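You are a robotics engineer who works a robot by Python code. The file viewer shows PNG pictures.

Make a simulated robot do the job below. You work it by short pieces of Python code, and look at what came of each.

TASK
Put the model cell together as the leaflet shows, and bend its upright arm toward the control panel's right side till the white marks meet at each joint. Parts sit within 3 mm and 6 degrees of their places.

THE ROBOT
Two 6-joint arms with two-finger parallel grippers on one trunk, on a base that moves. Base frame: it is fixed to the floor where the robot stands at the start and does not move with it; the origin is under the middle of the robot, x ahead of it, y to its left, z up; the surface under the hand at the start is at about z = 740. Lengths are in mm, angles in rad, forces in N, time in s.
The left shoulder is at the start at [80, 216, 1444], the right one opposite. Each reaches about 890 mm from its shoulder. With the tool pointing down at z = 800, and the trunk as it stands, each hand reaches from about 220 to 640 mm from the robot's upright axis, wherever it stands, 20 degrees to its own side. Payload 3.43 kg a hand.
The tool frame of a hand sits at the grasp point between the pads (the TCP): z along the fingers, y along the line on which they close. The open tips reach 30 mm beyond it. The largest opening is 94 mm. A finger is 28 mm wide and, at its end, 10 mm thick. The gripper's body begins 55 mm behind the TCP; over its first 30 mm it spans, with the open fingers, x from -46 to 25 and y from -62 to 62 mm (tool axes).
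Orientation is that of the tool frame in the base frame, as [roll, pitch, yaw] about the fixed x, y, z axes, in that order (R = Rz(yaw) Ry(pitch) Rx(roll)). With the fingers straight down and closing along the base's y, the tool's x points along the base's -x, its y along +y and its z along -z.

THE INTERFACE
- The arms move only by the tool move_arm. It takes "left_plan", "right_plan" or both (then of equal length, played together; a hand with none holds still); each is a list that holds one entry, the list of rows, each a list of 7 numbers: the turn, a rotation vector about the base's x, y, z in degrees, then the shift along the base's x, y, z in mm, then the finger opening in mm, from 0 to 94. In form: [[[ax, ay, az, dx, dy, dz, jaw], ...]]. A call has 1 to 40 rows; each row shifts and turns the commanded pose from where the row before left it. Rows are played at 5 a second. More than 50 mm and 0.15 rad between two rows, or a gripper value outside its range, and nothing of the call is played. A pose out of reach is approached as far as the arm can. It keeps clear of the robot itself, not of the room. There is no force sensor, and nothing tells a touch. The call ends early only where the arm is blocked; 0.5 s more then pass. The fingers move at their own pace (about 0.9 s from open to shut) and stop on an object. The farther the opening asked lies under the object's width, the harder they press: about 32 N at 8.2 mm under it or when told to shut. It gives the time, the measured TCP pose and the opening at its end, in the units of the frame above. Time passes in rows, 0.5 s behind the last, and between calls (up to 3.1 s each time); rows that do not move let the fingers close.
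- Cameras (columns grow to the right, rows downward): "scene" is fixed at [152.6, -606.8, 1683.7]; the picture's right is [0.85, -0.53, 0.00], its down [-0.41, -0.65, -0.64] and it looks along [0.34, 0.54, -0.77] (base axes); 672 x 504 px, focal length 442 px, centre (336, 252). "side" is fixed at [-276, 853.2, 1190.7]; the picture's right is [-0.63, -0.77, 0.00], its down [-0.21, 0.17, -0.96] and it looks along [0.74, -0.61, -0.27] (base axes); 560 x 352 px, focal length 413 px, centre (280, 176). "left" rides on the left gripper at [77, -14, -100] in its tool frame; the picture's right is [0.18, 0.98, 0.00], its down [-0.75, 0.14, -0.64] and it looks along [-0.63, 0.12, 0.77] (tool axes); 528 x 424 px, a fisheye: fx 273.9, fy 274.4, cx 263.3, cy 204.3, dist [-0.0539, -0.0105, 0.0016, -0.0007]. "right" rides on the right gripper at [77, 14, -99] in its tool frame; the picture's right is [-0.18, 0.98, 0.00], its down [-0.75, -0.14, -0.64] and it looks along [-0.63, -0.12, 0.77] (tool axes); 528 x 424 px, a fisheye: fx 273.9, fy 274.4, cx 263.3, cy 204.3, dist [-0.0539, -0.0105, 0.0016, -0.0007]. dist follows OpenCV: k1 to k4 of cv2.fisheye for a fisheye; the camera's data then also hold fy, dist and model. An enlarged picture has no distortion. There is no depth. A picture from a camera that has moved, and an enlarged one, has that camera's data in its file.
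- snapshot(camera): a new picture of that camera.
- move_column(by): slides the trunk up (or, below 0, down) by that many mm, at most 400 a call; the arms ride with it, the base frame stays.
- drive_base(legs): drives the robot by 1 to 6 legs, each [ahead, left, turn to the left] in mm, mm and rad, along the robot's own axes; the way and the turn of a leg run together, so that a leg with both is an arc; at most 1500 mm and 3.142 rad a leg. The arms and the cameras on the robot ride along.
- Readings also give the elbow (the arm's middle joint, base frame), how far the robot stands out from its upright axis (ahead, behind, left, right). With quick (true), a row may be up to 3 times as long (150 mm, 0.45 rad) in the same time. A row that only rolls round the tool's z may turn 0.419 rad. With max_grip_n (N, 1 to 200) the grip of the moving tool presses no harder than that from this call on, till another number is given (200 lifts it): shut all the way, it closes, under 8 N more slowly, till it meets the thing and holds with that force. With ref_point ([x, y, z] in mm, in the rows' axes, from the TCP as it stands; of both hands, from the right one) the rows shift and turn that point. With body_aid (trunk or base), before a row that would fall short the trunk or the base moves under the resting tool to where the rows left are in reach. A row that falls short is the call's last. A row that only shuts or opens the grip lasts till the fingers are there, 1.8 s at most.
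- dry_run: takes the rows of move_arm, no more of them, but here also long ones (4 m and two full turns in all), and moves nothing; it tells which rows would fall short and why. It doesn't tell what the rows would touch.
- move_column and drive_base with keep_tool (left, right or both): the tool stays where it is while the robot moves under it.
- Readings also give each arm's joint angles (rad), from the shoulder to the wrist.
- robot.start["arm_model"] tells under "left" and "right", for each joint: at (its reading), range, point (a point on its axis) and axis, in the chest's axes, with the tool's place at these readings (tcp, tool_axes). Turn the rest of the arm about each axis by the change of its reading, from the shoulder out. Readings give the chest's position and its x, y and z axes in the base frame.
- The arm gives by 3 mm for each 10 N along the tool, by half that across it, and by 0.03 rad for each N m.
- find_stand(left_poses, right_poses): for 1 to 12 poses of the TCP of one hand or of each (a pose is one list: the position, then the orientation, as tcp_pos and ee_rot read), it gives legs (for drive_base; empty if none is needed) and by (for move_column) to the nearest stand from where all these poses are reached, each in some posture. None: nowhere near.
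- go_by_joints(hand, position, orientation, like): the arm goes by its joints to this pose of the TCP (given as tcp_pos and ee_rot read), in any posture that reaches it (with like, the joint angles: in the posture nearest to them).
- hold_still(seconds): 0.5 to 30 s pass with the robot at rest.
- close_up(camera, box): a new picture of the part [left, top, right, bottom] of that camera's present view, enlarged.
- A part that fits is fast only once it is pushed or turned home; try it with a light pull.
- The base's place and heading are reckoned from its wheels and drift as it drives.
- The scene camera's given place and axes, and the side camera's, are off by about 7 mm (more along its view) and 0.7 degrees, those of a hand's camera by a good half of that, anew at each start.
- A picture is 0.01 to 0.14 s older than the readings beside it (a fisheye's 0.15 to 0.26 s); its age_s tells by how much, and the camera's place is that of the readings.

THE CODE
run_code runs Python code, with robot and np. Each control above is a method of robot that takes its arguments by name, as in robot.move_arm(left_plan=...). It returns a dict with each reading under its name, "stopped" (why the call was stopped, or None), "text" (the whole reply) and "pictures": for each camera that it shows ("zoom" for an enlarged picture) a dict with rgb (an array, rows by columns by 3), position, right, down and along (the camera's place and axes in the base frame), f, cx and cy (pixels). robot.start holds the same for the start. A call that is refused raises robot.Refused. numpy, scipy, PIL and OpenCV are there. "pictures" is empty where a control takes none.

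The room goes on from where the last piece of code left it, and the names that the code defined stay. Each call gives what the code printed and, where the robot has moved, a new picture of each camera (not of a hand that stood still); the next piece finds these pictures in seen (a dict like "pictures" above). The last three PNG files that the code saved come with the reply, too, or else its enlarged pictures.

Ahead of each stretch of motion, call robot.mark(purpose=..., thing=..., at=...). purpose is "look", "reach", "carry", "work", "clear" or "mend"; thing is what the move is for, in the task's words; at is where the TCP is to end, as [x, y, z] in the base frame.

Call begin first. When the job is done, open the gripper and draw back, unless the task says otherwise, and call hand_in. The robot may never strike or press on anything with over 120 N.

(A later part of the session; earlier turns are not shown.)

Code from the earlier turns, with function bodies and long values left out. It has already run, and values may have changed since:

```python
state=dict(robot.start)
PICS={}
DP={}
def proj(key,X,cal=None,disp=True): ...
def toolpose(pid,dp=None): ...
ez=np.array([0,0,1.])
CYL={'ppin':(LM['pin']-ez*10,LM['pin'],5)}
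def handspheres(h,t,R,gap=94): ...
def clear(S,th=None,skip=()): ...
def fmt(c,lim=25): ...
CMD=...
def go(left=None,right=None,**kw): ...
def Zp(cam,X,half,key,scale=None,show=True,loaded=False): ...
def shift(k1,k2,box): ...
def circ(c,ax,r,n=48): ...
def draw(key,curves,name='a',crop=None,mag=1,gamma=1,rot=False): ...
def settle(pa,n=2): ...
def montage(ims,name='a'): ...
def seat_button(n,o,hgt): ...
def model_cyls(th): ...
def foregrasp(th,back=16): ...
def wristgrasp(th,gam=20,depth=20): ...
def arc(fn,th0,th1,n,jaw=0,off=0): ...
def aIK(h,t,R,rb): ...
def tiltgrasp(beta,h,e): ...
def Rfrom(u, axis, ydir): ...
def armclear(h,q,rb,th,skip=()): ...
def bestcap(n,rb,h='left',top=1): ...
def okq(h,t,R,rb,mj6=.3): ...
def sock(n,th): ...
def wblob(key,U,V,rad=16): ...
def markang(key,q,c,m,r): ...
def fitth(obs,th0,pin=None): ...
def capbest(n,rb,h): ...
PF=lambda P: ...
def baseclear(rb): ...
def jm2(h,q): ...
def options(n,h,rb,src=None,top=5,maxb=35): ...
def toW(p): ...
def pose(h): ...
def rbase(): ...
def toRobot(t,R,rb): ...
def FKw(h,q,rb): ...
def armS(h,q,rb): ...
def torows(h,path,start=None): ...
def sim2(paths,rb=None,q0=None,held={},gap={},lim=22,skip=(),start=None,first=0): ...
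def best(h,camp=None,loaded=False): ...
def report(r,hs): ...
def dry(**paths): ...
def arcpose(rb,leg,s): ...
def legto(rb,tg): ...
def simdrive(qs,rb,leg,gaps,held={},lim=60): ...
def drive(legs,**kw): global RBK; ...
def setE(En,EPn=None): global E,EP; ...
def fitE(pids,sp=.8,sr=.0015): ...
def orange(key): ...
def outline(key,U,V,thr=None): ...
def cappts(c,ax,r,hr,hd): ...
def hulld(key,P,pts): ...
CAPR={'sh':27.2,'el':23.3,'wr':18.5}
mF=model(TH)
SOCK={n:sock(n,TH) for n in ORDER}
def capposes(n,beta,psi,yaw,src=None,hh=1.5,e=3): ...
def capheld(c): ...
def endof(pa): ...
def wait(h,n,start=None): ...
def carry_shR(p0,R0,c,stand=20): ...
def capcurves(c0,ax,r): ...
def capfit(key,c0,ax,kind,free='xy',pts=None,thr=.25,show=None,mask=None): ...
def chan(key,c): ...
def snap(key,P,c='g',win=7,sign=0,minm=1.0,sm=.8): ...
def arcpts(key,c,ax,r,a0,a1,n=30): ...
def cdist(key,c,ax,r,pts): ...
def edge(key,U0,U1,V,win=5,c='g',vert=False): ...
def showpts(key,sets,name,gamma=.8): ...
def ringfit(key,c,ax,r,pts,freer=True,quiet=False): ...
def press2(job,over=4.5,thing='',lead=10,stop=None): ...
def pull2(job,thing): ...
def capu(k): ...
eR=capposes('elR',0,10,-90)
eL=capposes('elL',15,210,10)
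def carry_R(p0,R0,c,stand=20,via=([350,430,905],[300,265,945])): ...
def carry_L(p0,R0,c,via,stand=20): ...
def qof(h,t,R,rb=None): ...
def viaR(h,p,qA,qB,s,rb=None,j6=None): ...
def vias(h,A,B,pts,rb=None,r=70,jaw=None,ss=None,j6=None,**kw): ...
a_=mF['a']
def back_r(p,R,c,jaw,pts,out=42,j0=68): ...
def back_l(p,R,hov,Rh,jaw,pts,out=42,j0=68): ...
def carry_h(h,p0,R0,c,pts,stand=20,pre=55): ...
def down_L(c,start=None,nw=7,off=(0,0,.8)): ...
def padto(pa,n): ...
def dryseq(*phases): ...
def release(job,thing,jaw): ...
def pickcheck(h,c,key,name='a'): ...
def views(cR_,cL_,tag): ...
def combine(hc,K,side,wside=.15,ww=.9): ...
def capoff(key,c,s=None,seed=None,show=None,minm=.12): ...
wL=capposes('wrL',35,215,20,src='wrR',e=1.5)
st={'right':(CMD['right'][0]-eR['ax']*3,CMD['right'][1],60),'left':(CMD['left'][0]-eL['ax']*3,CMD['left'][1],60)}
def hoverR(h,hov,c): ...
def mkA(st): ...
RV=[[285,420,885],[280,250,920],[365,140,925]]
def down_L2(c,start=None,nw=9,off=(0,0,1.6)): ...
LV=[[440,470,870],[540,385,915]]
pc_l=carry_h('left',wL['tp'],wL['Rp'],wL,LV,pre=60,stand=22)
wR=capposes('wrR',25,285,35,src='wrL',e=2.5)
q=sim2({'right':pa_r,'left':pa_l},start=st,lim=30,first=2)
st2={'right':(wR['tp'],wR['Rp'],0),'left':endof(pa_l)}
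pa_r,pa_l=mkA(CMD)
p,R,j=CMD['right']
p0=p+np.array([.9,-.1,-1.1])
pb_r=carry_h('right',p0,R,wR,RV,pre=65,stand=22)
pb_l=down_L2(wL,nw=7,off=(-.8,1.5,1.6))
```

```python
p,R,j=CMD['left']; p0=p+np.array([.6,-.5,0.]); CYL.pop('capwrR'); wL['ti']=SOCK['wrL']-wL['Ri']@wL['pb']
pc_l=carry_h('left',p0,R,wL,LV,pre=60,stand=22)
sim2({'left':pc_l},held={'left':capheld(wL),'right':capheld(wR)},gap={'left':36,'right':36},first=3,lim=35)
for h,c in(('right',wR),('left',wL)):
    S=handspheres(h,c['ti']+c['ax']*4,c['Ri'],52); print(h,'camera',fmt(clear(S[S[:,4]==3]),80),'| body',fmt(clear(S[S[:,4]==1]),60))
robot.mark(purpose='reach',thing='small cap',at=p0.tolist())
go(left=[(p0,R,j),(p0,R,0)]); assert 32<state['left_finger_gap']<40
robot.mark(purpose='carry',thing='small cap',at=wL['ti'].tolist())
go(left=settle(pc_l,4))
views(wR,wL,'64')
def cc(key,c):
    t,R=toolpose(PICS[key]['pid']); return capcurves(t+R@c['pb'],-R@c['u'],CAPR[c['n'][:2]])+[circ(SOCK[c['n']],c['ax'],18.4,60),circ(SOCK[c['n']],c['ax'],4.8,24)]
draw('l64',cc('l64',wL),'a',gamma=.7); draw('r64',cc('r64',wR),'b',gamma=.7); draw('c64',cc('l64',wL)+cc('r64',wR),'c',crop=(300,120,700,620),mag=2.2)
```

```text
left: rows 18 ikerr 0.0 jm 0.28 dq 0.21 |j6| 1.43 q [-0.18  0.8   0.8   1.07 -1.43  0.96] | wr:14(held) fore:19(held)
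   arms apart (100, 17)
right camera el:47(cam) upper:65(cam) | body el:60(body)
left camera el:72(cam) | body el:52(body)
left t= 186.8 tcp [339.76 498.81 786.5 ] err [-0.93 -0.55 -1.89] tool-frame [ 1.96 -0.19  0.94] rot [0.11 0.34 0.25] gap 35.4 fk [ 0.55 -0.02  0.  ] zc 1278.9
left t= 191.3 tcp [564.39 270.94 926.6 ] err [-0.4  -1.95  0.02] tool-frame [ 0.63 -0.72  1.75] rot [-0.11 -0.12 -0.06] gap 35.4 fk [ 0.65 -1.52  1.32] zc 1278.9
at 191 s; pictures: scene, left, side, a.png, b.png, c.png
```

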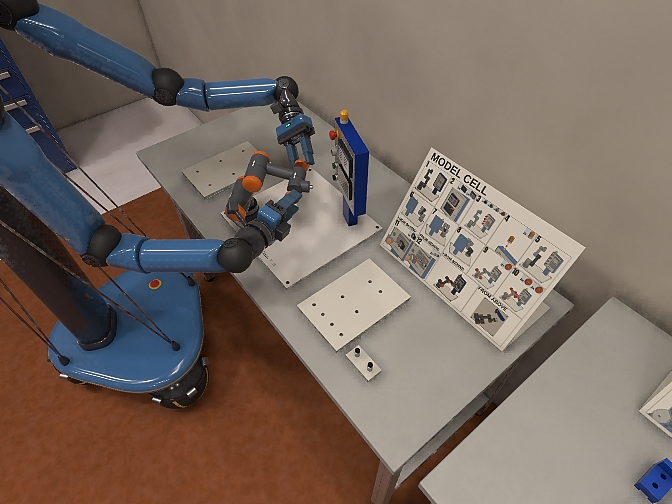

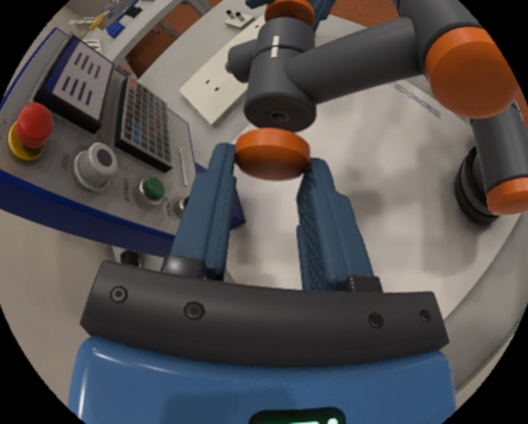

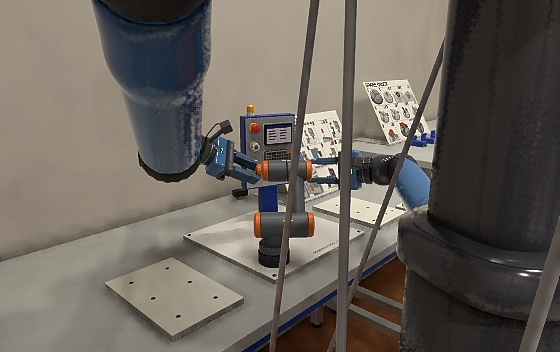

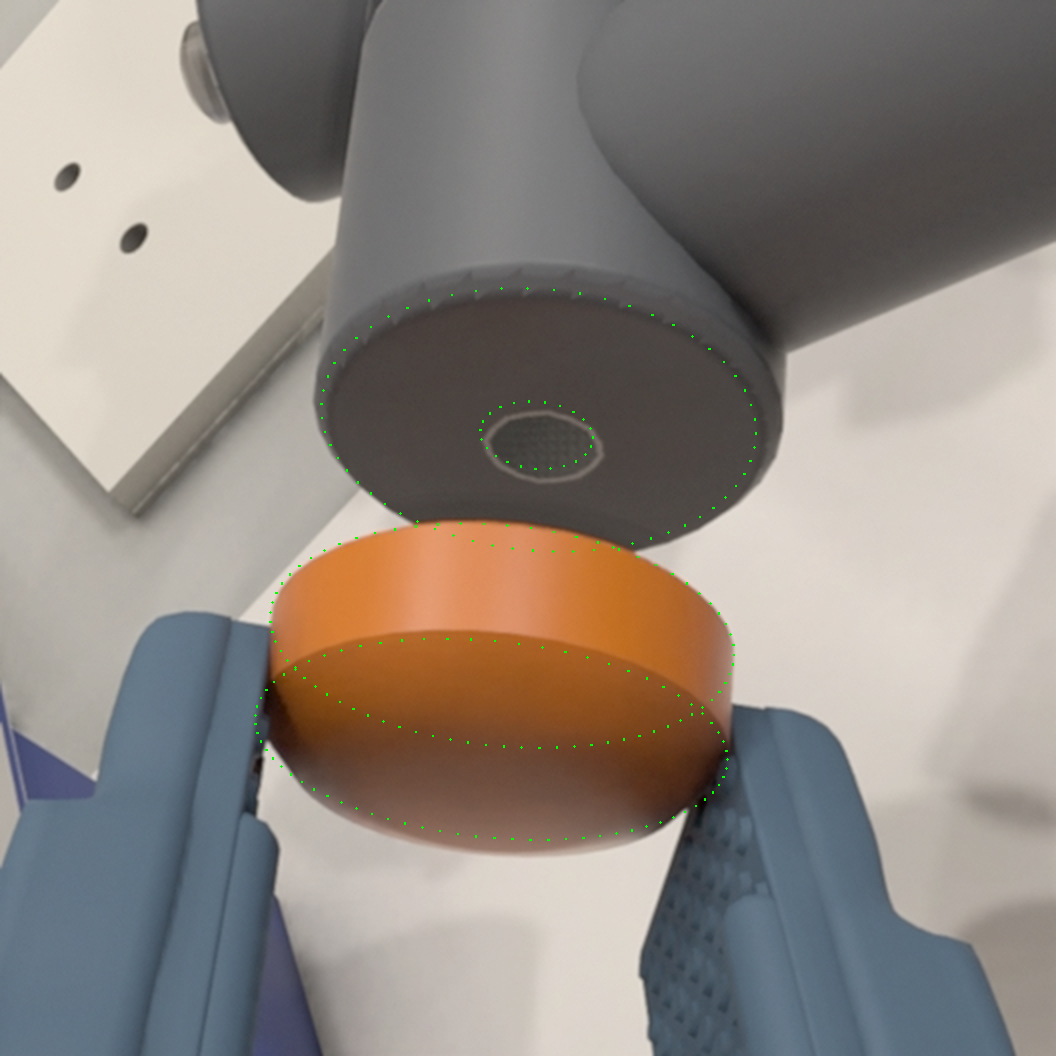

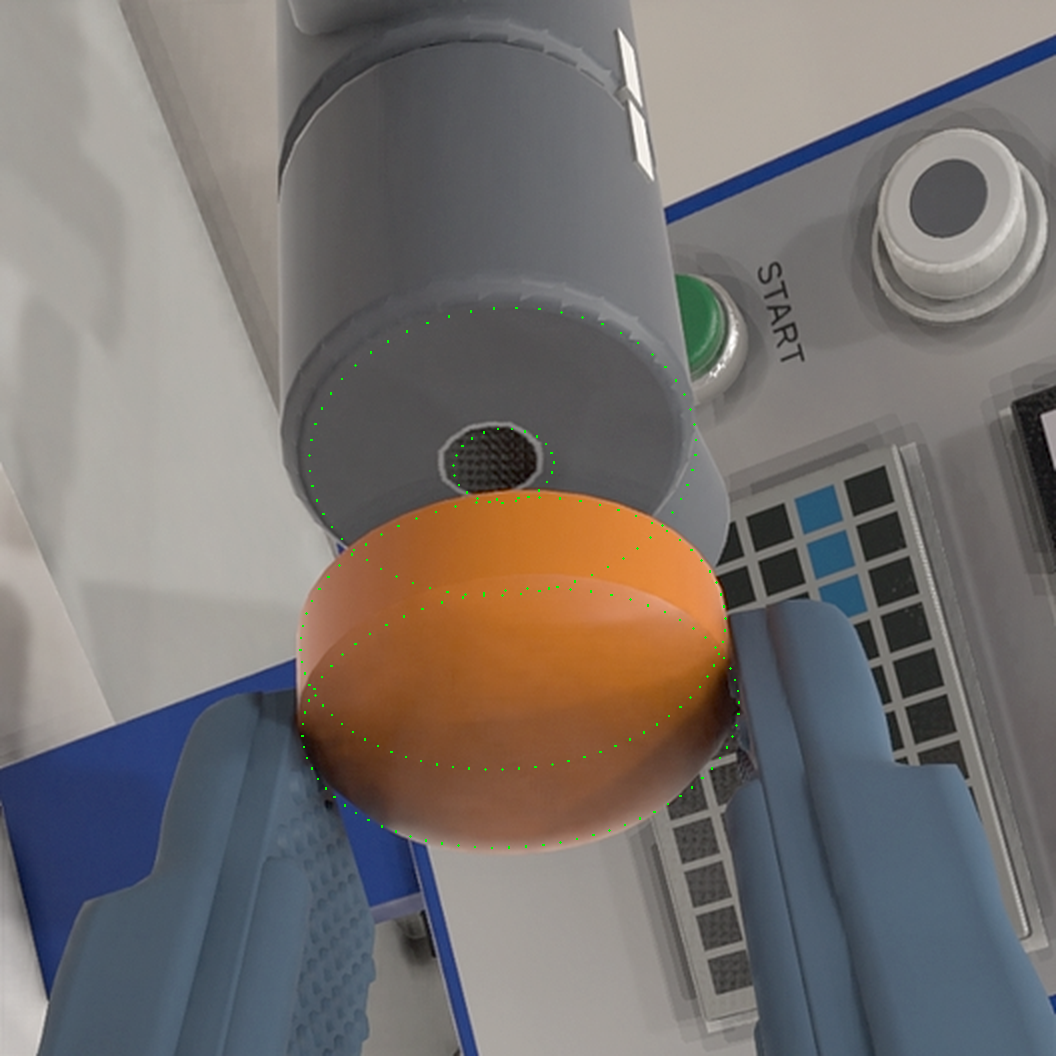

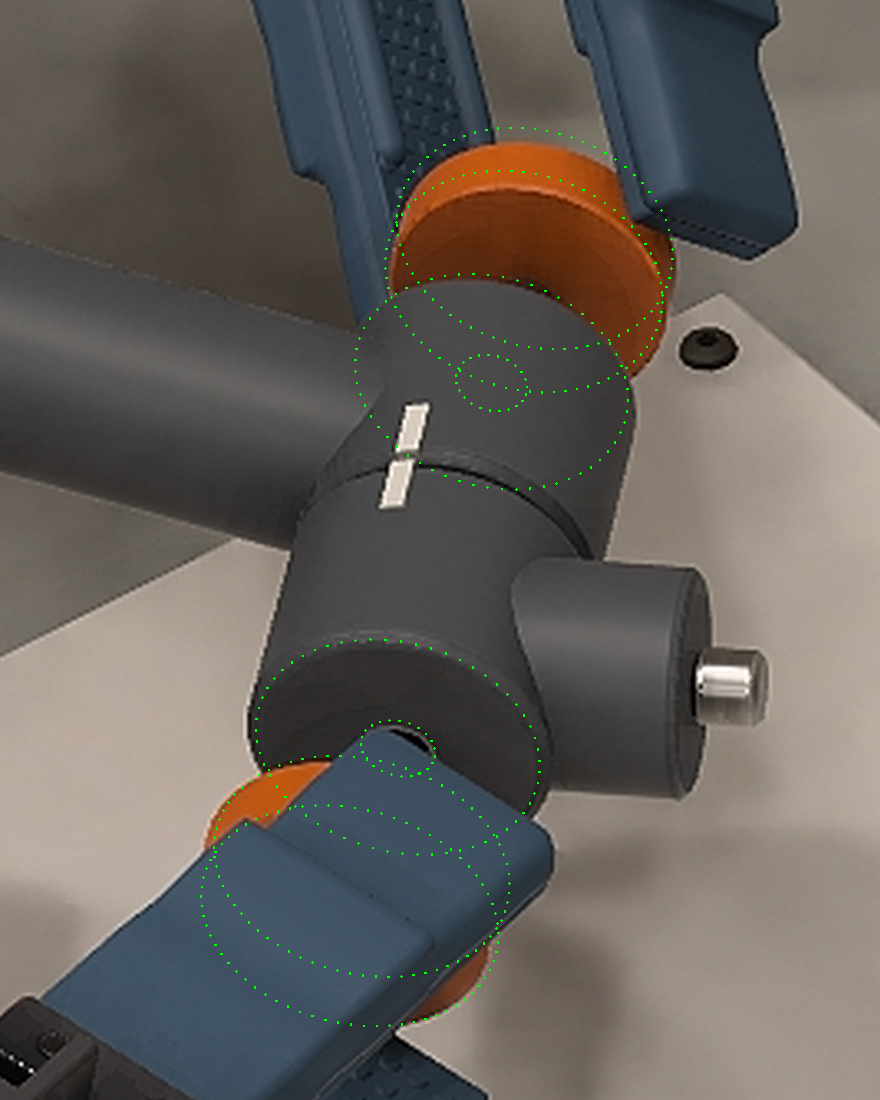

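```python
Zp('right',SOCK['wrL']+a_*20,45,'r64b',show=False); Zp('left',SOCK['wrR']-a_*15,45,'l64b',show=False)
cv=cc('l64',wL)+cc('r64',wR)
draw('r64b',cv,'a',gamma=.7); draw('l64b',cv,'b',gamma=.7); draw('s64',cv,'c',gamma=.8)
```

```text
at 191 s; pictures: a.png, b.png, c.png
```

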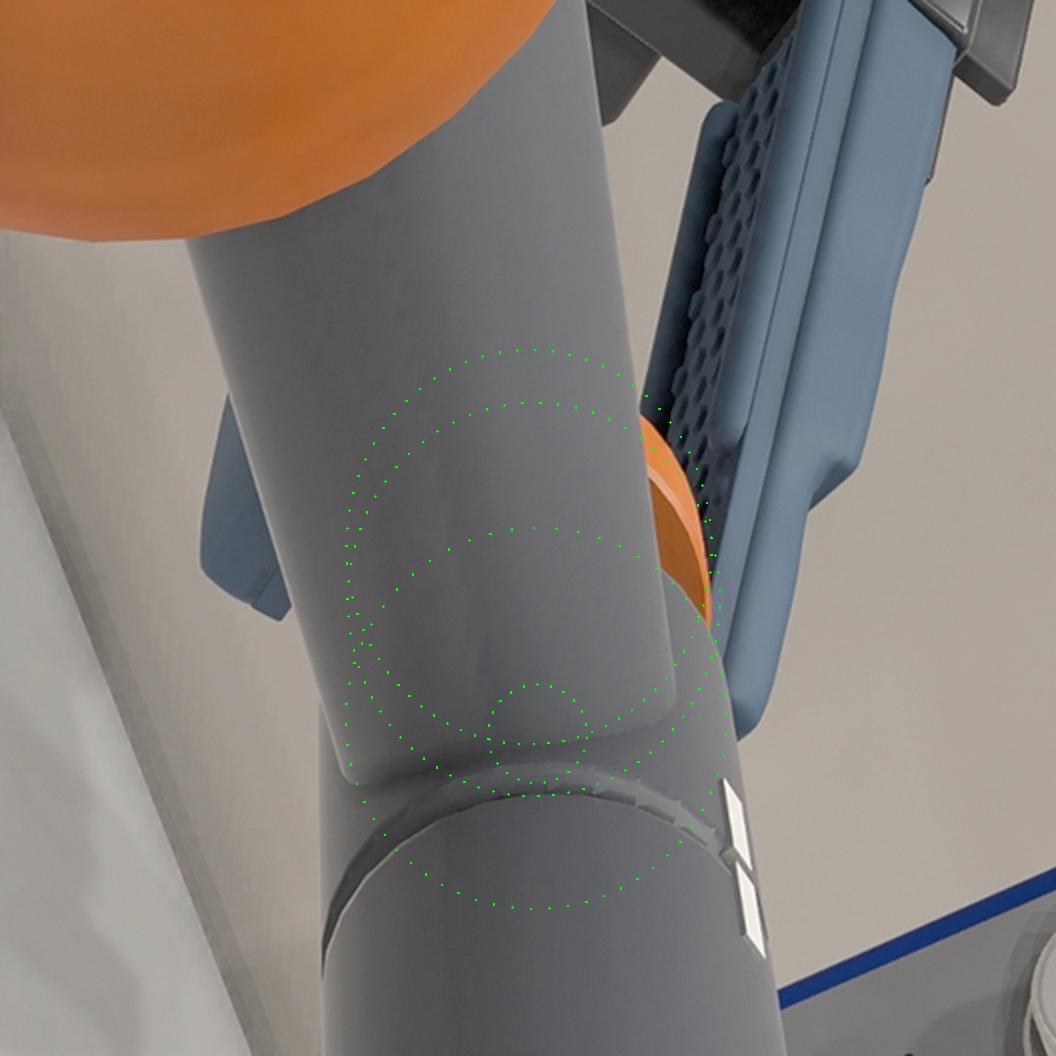

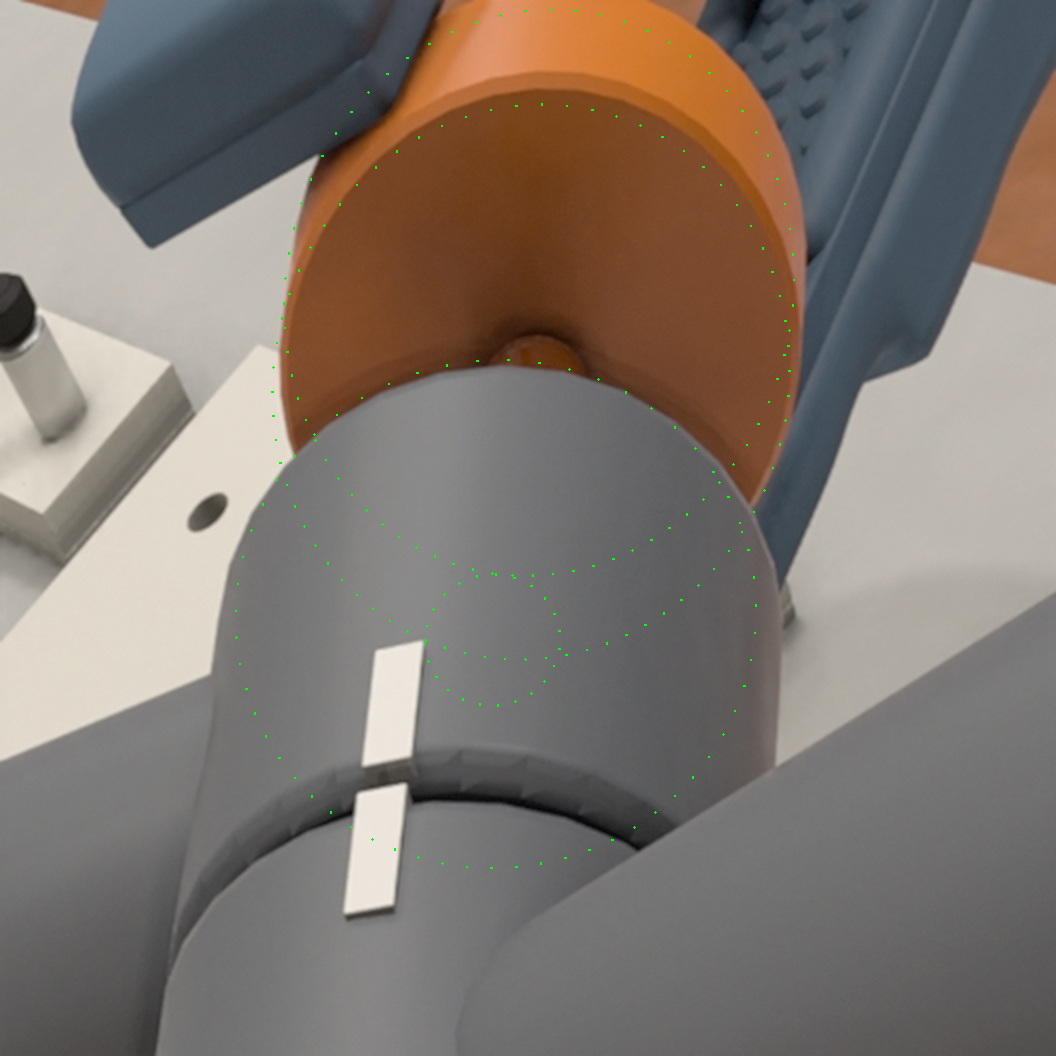

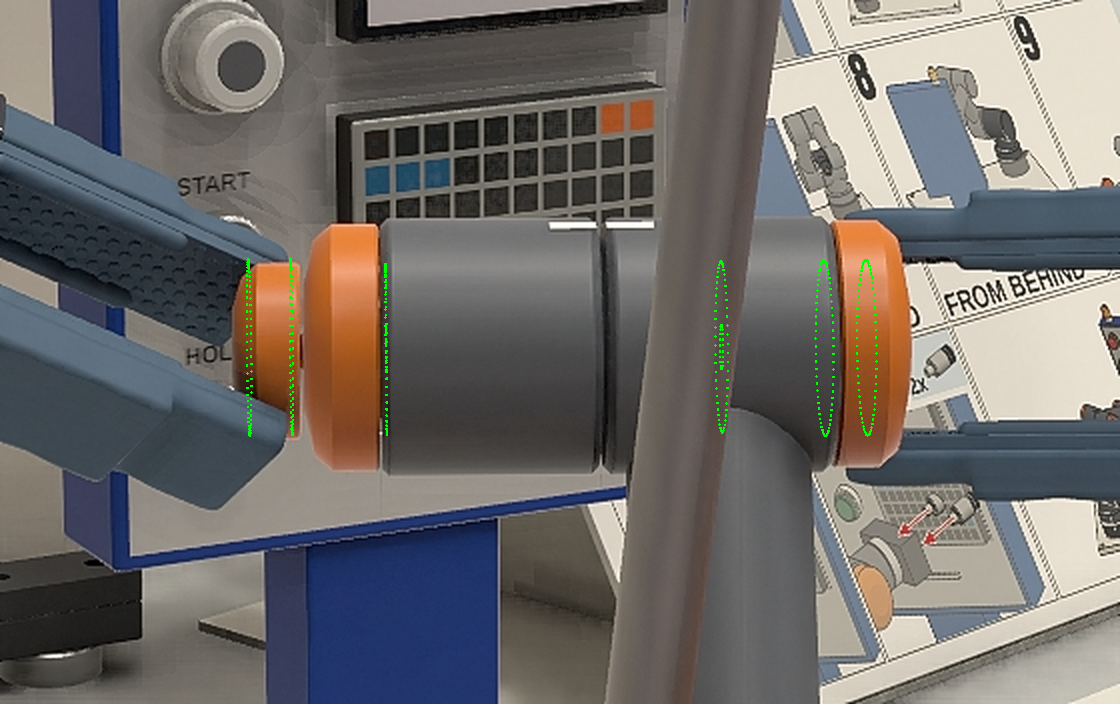

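```python
def kinc(key,c): t,R=toolpose(PICS[key]['pid'],{}); return t+R@c['pb'],R@c['u']
CL0,uL=kinc('l64',wL); CR0,uR=kinc('r64',wR); pL,pR=PICS['l64']['pid'],PICS['r64']['pid']; DP.pop(pL,None); DP.pop(pR,None)
# rings: name -> function of state giving (centre, axis, radius)
def rings(x):
    K=x[:3]; KL=SOCK['wrL']+K+a_*x[3]/2; KR=SOCK['wrR']+K-a_*x[3]/2; CL=CL0+x[4:7]; CR_=CR0+x[7:10]; rc,rf=18.95+x[10],18.6+x[11]
    return dict(fL=(KL,a_,rf),fR=(KR,a_,rf),oL=(KL-a_*1.5,a_,rf+1.4),oR=(KR+a_*1.5,a_,rf+1.4),cL=(CL-uL*.65,uL,rc),cR=(CR_-uR*.65,uR,rc),bL=(CL,uL,rc-.65),bR=(CR_,uR,rc-.65),tL=(CL-uL*9.0,uL,rc),tR=(CR_-uR*9.0,uR,rc),KL=KL,KR=KR,CL=CL,CR=CR_)
def seeded(key,ring,seed,ch,sign,a0,a1,minm=.15):
    c,ax,r=ring; C=ringfit(key,c,ax,r,np.array(seed,float),False,True) if seed is not None else c
    for w_ in((6,4) if seed is not None else (14,5)):
        p=snap(key,arcpts(key,C,ax,r,a0,a1,30),ch,w_,sign,minm,1.); C=ringfit(key,C,ax,r,p,False,True)
    return p
G_=rings(np.zeros(12)); EO=[]
EO.append(('l64','cL',seeded('l64',G_['cL'],None,'o',-1,-70,70),1.2)); EO.append(('r64','cR',seeded('r64',G_['cR'],None,'o',-1,-70,70),1.2))
EO.append(('l64','fL',seeded('l64',G_['fL'],[(328,410),(400,322),(520,294),(650,318),(745,380),(763,440)],'g',1,-80,80),2.5))
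EO.append(('r64','fR',seeded('r64',G_['fR'],[(297,445),(340,365),(490,300),(600,320),(665,375),(683,440)],'g',1,-80,80),2.5))
EO.append(('l64b','bR',np.array([(545,89),(450,108),(370,170),(320,240),(292,330),(640,112),(720,170),(775,250),(792,330),(782,420)],float),2.5))
EO.append(('l64b','cR',np.array([(545,72),(450,90),(640,92),(735,160),(790,245),(803,330),(280,350)],float),2.5))
EO.append(('l64b','oR',np.array([(510,366),(400,385),(310,440),(240,545),(620,385),(700,445),(760,525)],float),2.5))
EO.append(('c64','cL',np.array([(515,186),(450,196),(405,232),(590,205),(640,243),(664,290),(391,280)],float)/2.2+[300,120],.8))
EO.append(('c64','tL',np.array([(520,143),(470,149),(425,176),(590,158)],float)/2.2+[300,120],.8))
EO.append(('c64','oL',np.array([(470,279),(410,289),(550,291),(610,340),(635,410)],float)/2.2+[300,120],.8))
EO.append(('c64','cR',np.array([(322,762),(270,769),(232,793)],float)/2.2+[300,120],.8))
EO.append(('r64b','tL',np.array([(645,418),(675,455),(697,505)],float),2.5)); EO.append(('r64b','oL',np.array([(668,573),(690,595),(708,622)],float),2.5))
PO=[('l64','KL',(543,447),1.),('r64','KR',(491,460),1.2),('c62','KR',(481,463.3),.5)]
def fj(x,full=False):
    g=rings(x); DP[pL]=x[12:18]; DP[pR]=x[18:24]; sh={'c':x[24:26],'s':x[26:28]}; res={}
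    for k,n,p,sg in EO: res[k,n]=cdist(k,*g[n],p+sh.get(k[0],0))/sg
    for k,n,p,sg in PO: res[k,n]=(proj(k,g[n])[0]-p-sh.get(k[0],0))/sg
    res['side']=(proj('s64',g['CL'])[0]-[299,350]-sh['s'])/[1.2,.7]
    for pid,C,c in((pL,g['CL'],wL),(pR,g['CR'],wR)): t,R=toolpose(pid); res[pid]=(R.T@(C-t)-c['pb'])/[1,.4,1]
    res['prior']=np.r_[x[:3]/1.,x[3]/.5,x[10]/.1,x[11]/.2,x[12:24]/np.tile([1.2]*3+[.003]*3,2),x[24:26]/1.5,x[26:28]/2]
    return res if full else np.concatenate(list(res.values()))
x=np.zeros(28); hs=np.r_[[.1]*12,[.1]*3,[3e-4]*3,[.1]*3,[3e-4]*3,[.2]*4]
for it in range(8):
    r0=fj(x); J=np.stack([(fj(x+np.eye(28)[i]*hs[i])-fj(x-np.eye(28)[i]*hs[i]))/2/hs[i] for i in range(28)],1); w=1/(1+(r0/max(2,10/(it+1)))**2); H=J.T@(J*w[:,None]); x=x-np.linalg.solve(H,J.T@(w*r0))
print({k:round(float(np.sqrt(np.mean(v**2))),2) for k,v in fj(x,True).items()}); print(x.round(2)); g=rings(x); Cv=np.linalg.inv(H)
for nm,c,i in(('L',wL,4),('R',wR,7)):
    B=np.c_[c['ax'],mF['d'],ez]; T=np.zeros((3,28)); T[:,i:i+3]=B.T; T[:,:3]=-B.T; print(nm,(g['C'+nm]-g['K'+nm])@B,'sd',np.sqrt(np.diag(T@Cv@T.T)),'kin',((CL0 if nm=='L' else CR0)-SOCK[c['n']])@B)
print('tilts',np.degrees(np.cross(wL['ax'],uL)),np.degrees(np.cross(wR['ax'],uR)))
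cv=[circ(*g[n],48) for n in('fL','fR','cL','cR','tL','tR')]
draw('l64',cv,'a',gamma=.7); draw('r64',cv,'b',gamma=.7); draw('l64b',cv+[circ(*g['bR'],48)],'c',gamma=.7)
```

```text
{('l64', 'cL'): 0.65, ('r64', 'cR'): 0.25, ('l64', 'fL'): 0.62, ('r64', 'fR'): 0.44, ('l64b', 'bR'): 1.08, ('l64b', 'cR'): 1.27, ('l64b', 'oR'): 1.15, ('c64', 'cL'): 0.83, ('c64', 'tL'): 0.86, ('c64', 'oL'): 1.94, ('c64', 'cR'): 0.72, ('r64b', 'tL'): 0.39, ('r64b', 'oL'): 0.44, ('l64', 'KL'): 3.15, ('r64', 'KR'): 1.2, ('c62', 'KR'): 1.05, 'side': 0.06, 'left28': 0.76, 'right30': 0.62, 'prior': 0.63}
[-0.06  0.16 -0.82 -0.49 -0.35 -1.66 -0.92 -1.36 -0.09  0.67 -0.07  0.13  0.15 -0.69 -0.25 -0.    0.   -0.   -0.96 -1.15  0.59 -0.    0.    0.
  0.06 -0.94 -0.06  0.47]
L [-18.96   1.9    0.4 ] sd [0.11 0.08 0.12] kin [-20.34   1.03   0.5 ]
R [-23.42  -1.66   1.22] sd [0.15 0.12 0.08] kin [-22.18  -0.78  -0.27]
tilts [-0.02  0.02 -0.04] [-0.06  0.05  0.48]
at 191 s; pictures: a.png, b.png, c.png
```

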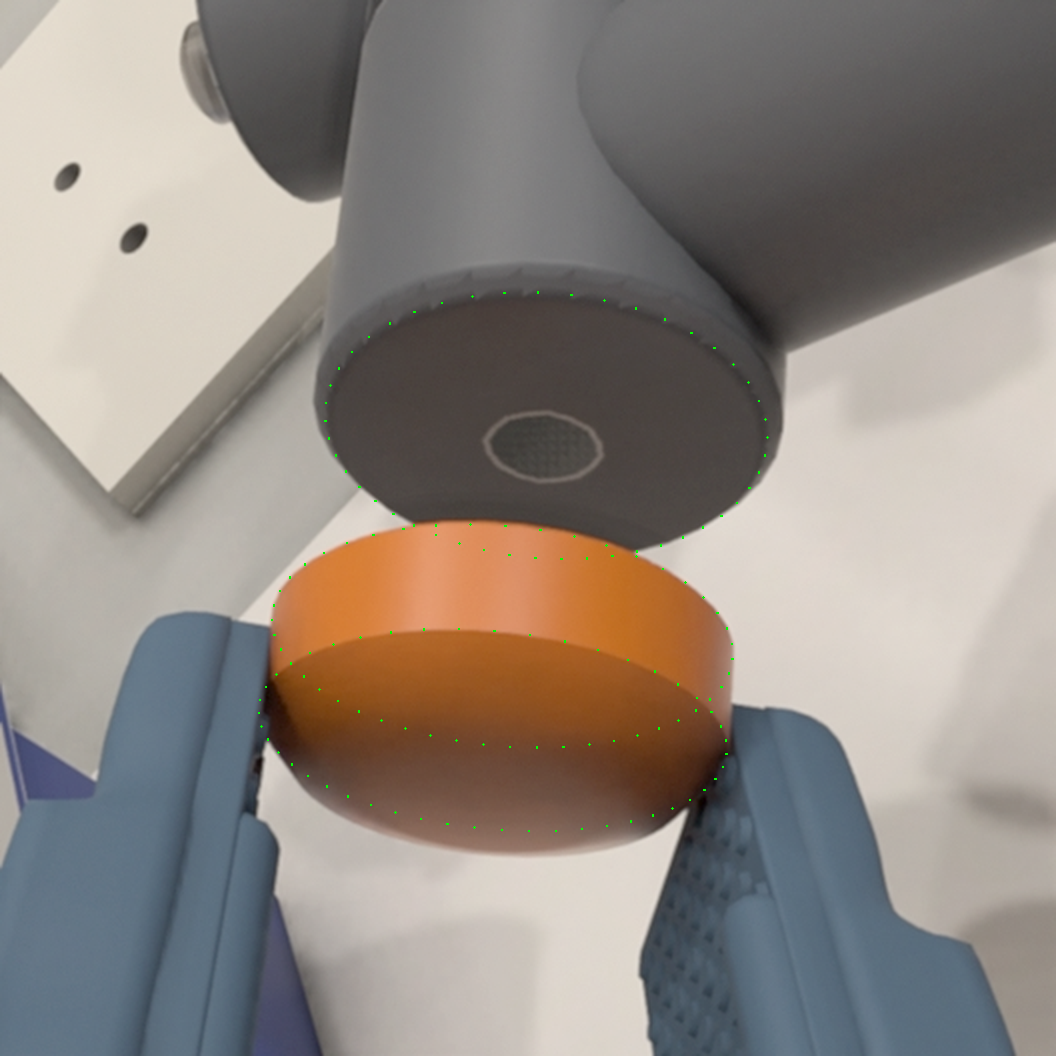

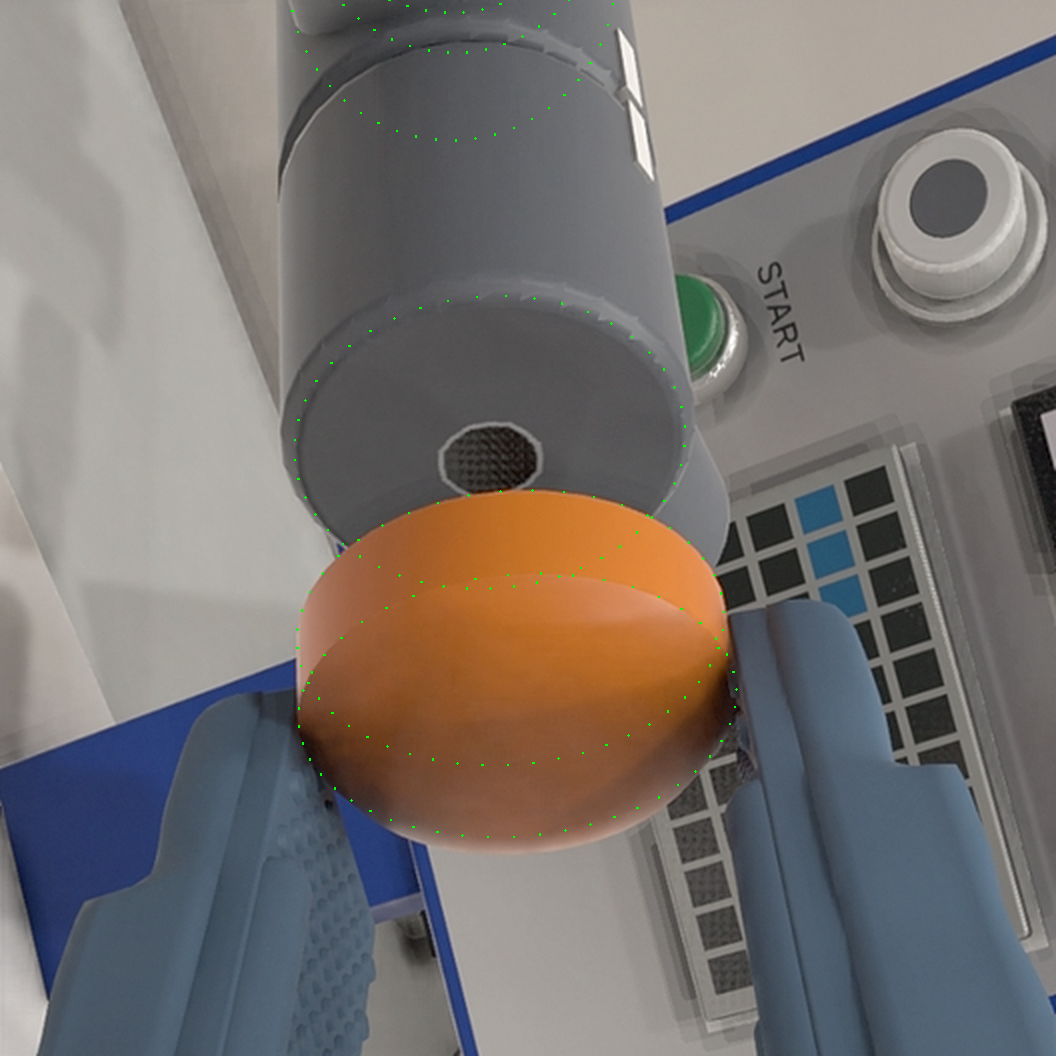

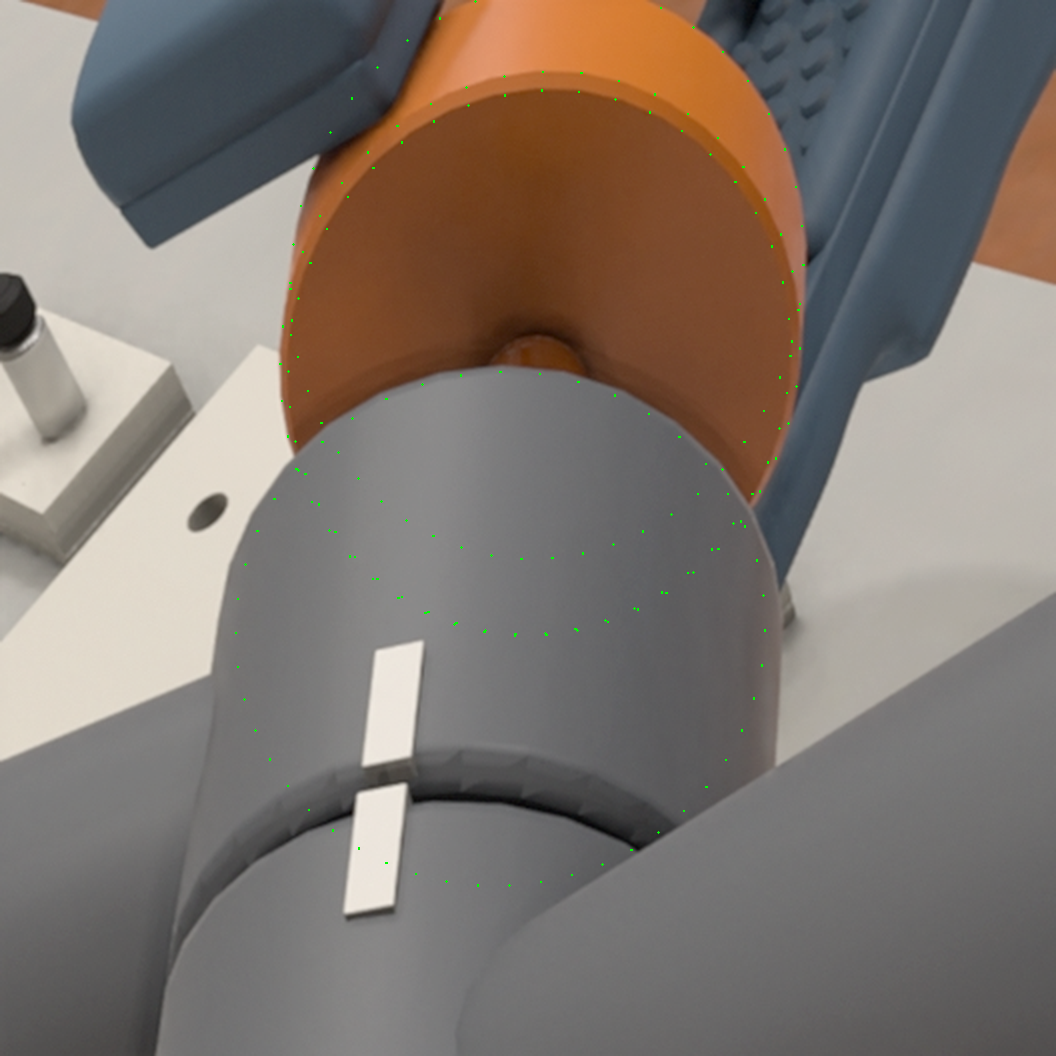

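```python
def press_sync(job,over,thing):
    pa={}; t0={}
    for h,(c,o,dist) in job.items():
        p,R,j=CMD[h]; lat=-mF['d']*o[0]-ez*o[1]; ax=c['ax']; rem=[dist-(dist-10.5)*.4,10.5,7,3.5,.5,-over*.6,-over,-over]
        pa[h]=[(p+lat*(.6 if i==0 else 1)+ax*(dist-r),R,j) for i,r in enumerate(rem)]; t0[h]=pose(h)[0]; at=p+lat+ax*dist
    robot.mark(purpose='work',thing=thing,at=at.tolist()); go(**pa)
    for h,(c,o,dist) in job.items(): print(h,'travel-dist',round((pose(h)[0]-t0[h])@c['ax']-dist,1))
press_sync({'left':(wL,(1.85,.4),19.0),'right':(wR,(-1.6,1.2),23.3)},3.3,'small caps')
Zp('scene',(SOCK['wrR']+SOCK['wrL'])/2,56,'c65',show=False); Zp('right',SOCK['wrR']-wR['ax']*3,45,'r65',show=False); Zp('left',SOCK['wrL']-wL['ax']*3,45,'l65',show=False)
print('model moved px',shift('c64','c65',(540,365,660,490)))
G0_=rings(x); 
def seatc(K,ax,gap=.45): return [circ(K-ax*(gap+.65),ax,18.9,48),circ(K-ax*(gap+9),ax,18.9,48)]
draw('c65',seatc(g['KL'],wL['ax'])+seatc(g['KR'],wR['ax']),'c',crop=(300,120,700,620),mag=2.2); draw('r65',[],'b',gamma=.7); draw('l65',[],'a',gamma=.7)
```

```text
left t= 193.0 tcp [551.34 256.69 924.5 ] err [ 1.57  0.39 -1.68] tool-frame [-2.33  0.13  0.09] rot [-0.11 -0.12 -0.12] gap 35.4 fk [2.65 1.49 0.3 ] zc 1278.9
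right t= 193.0 tcp [467.71 142.42 922.  ] err [-3.3  -2.63  1.88] tool-frame [-0.4   1.55 -4.34] rot [-0.08  0.3   0.7 ] gap 36.7 fk [-2.08 -2.73  1.57] zc 1278.9
left travel-dist 0.2
right travel-dist 0.3
model moved px [ 0.16 -0.03]
at 193 s; pictures: scene, right, left, side, c.png, b.png, a.png
```

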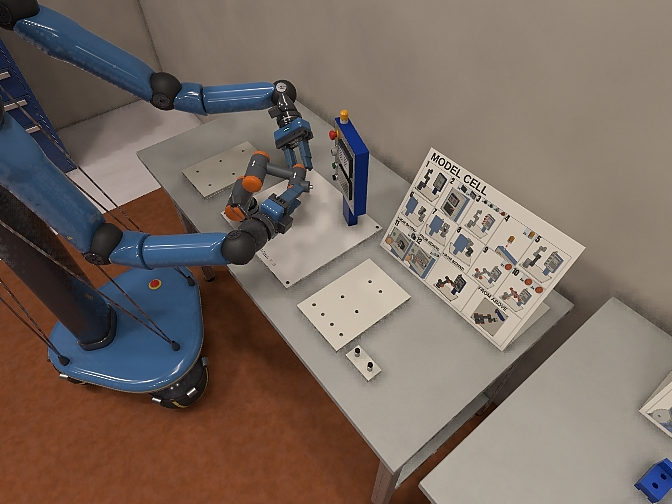

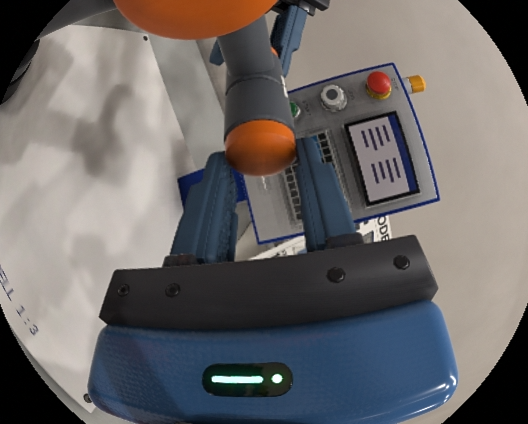

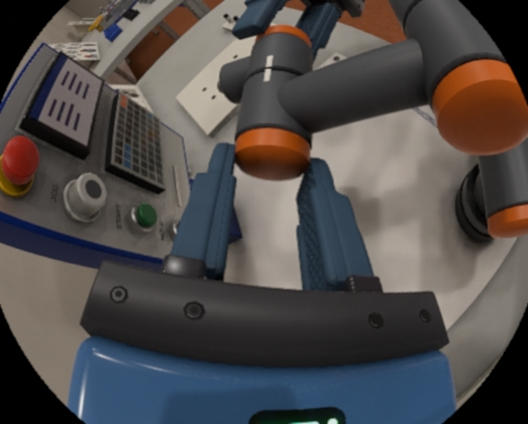

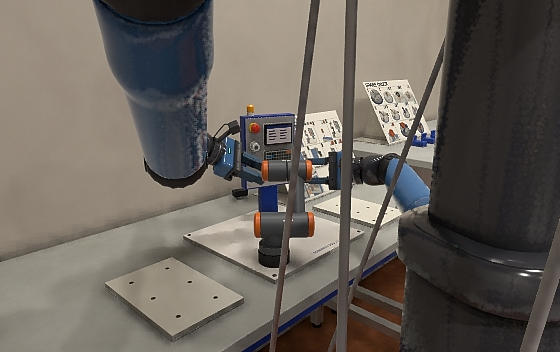

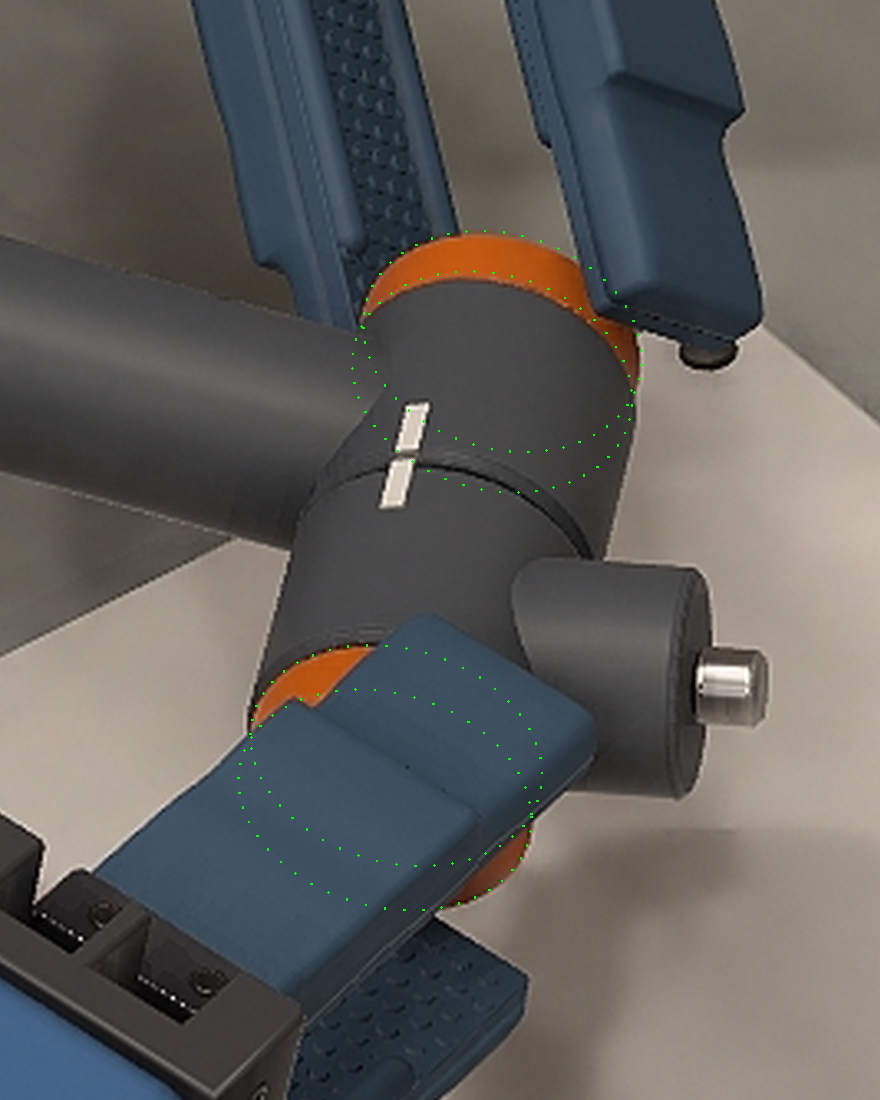

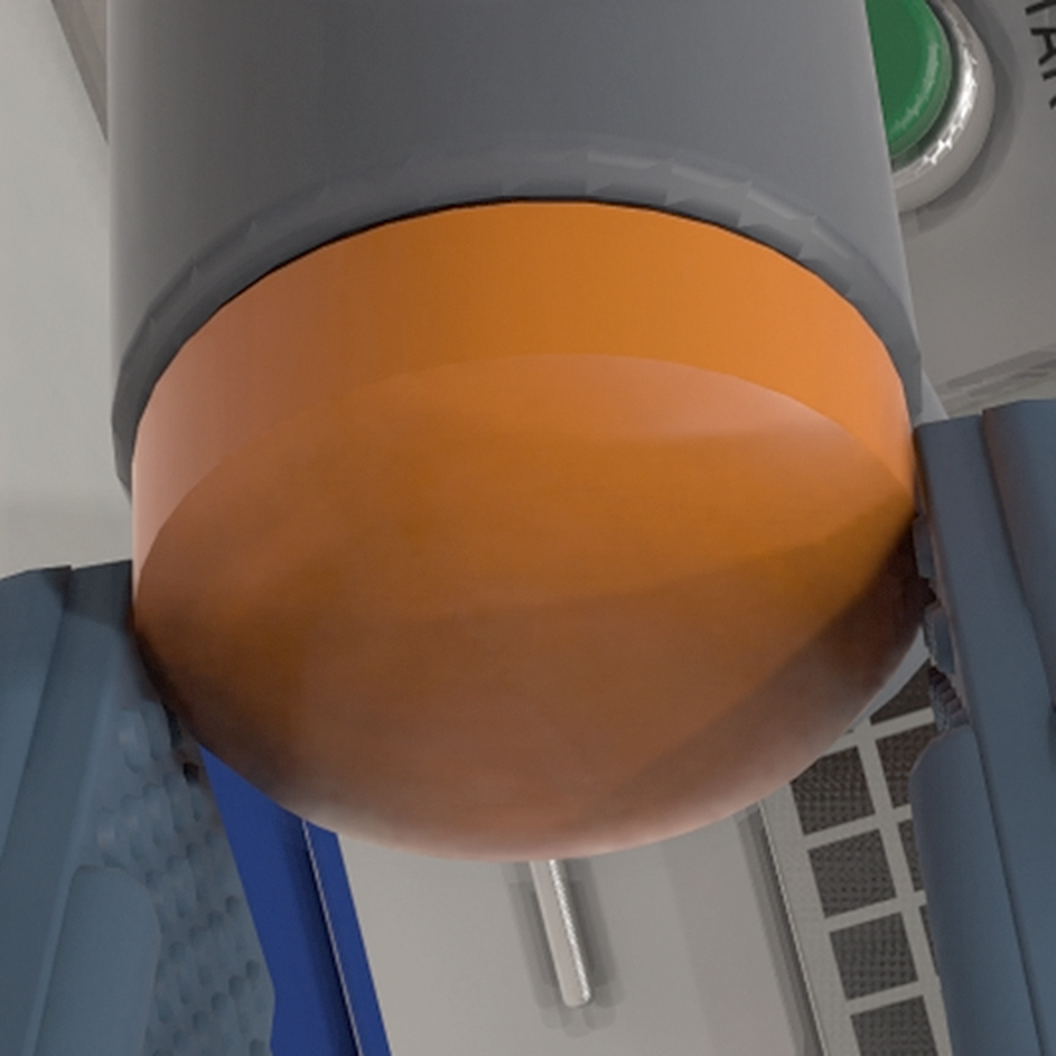

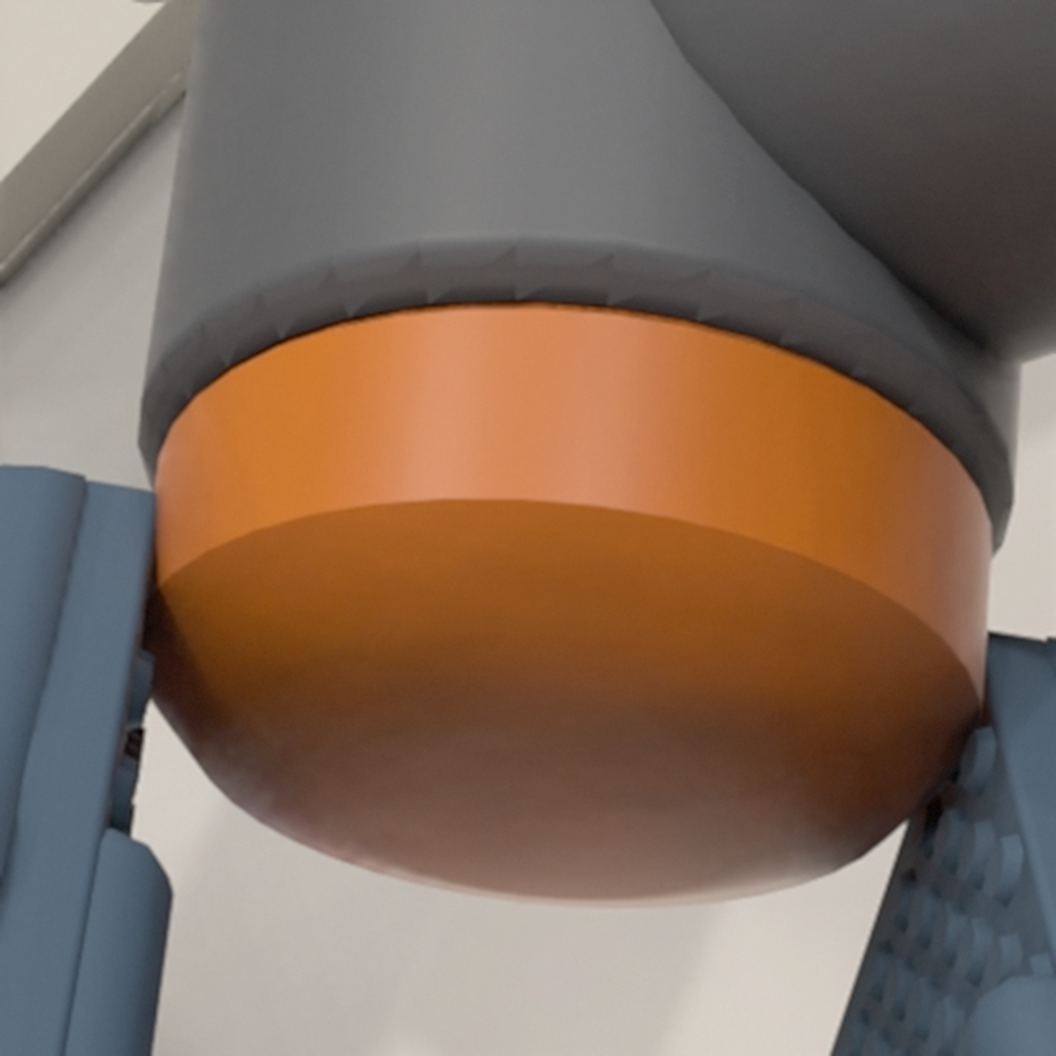

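```python
Zp('left',SOCK['elL']+a_*3+ez*10,45,'l65e',show=False); Zp('left',SOCK['wrR'],45,'l65b',show=False); Zp('side',(SOCK['wrR']+SOCK['wrL'])/2,47,'s65',show=False)
draw('l65e',[],'a',gamma=.7); draw('l65b',[],'b',gamma=.7)
montage([draw('l65',[],None,crop=(380,200,700,520),mag=2.2,gamma=.6),draw('r65',[],None,crop=(400,100,720,420),mag=2.2,gamma=.6)],'c')
```

```text
at 193 s; pictures: a.png, b.png, c.png
```

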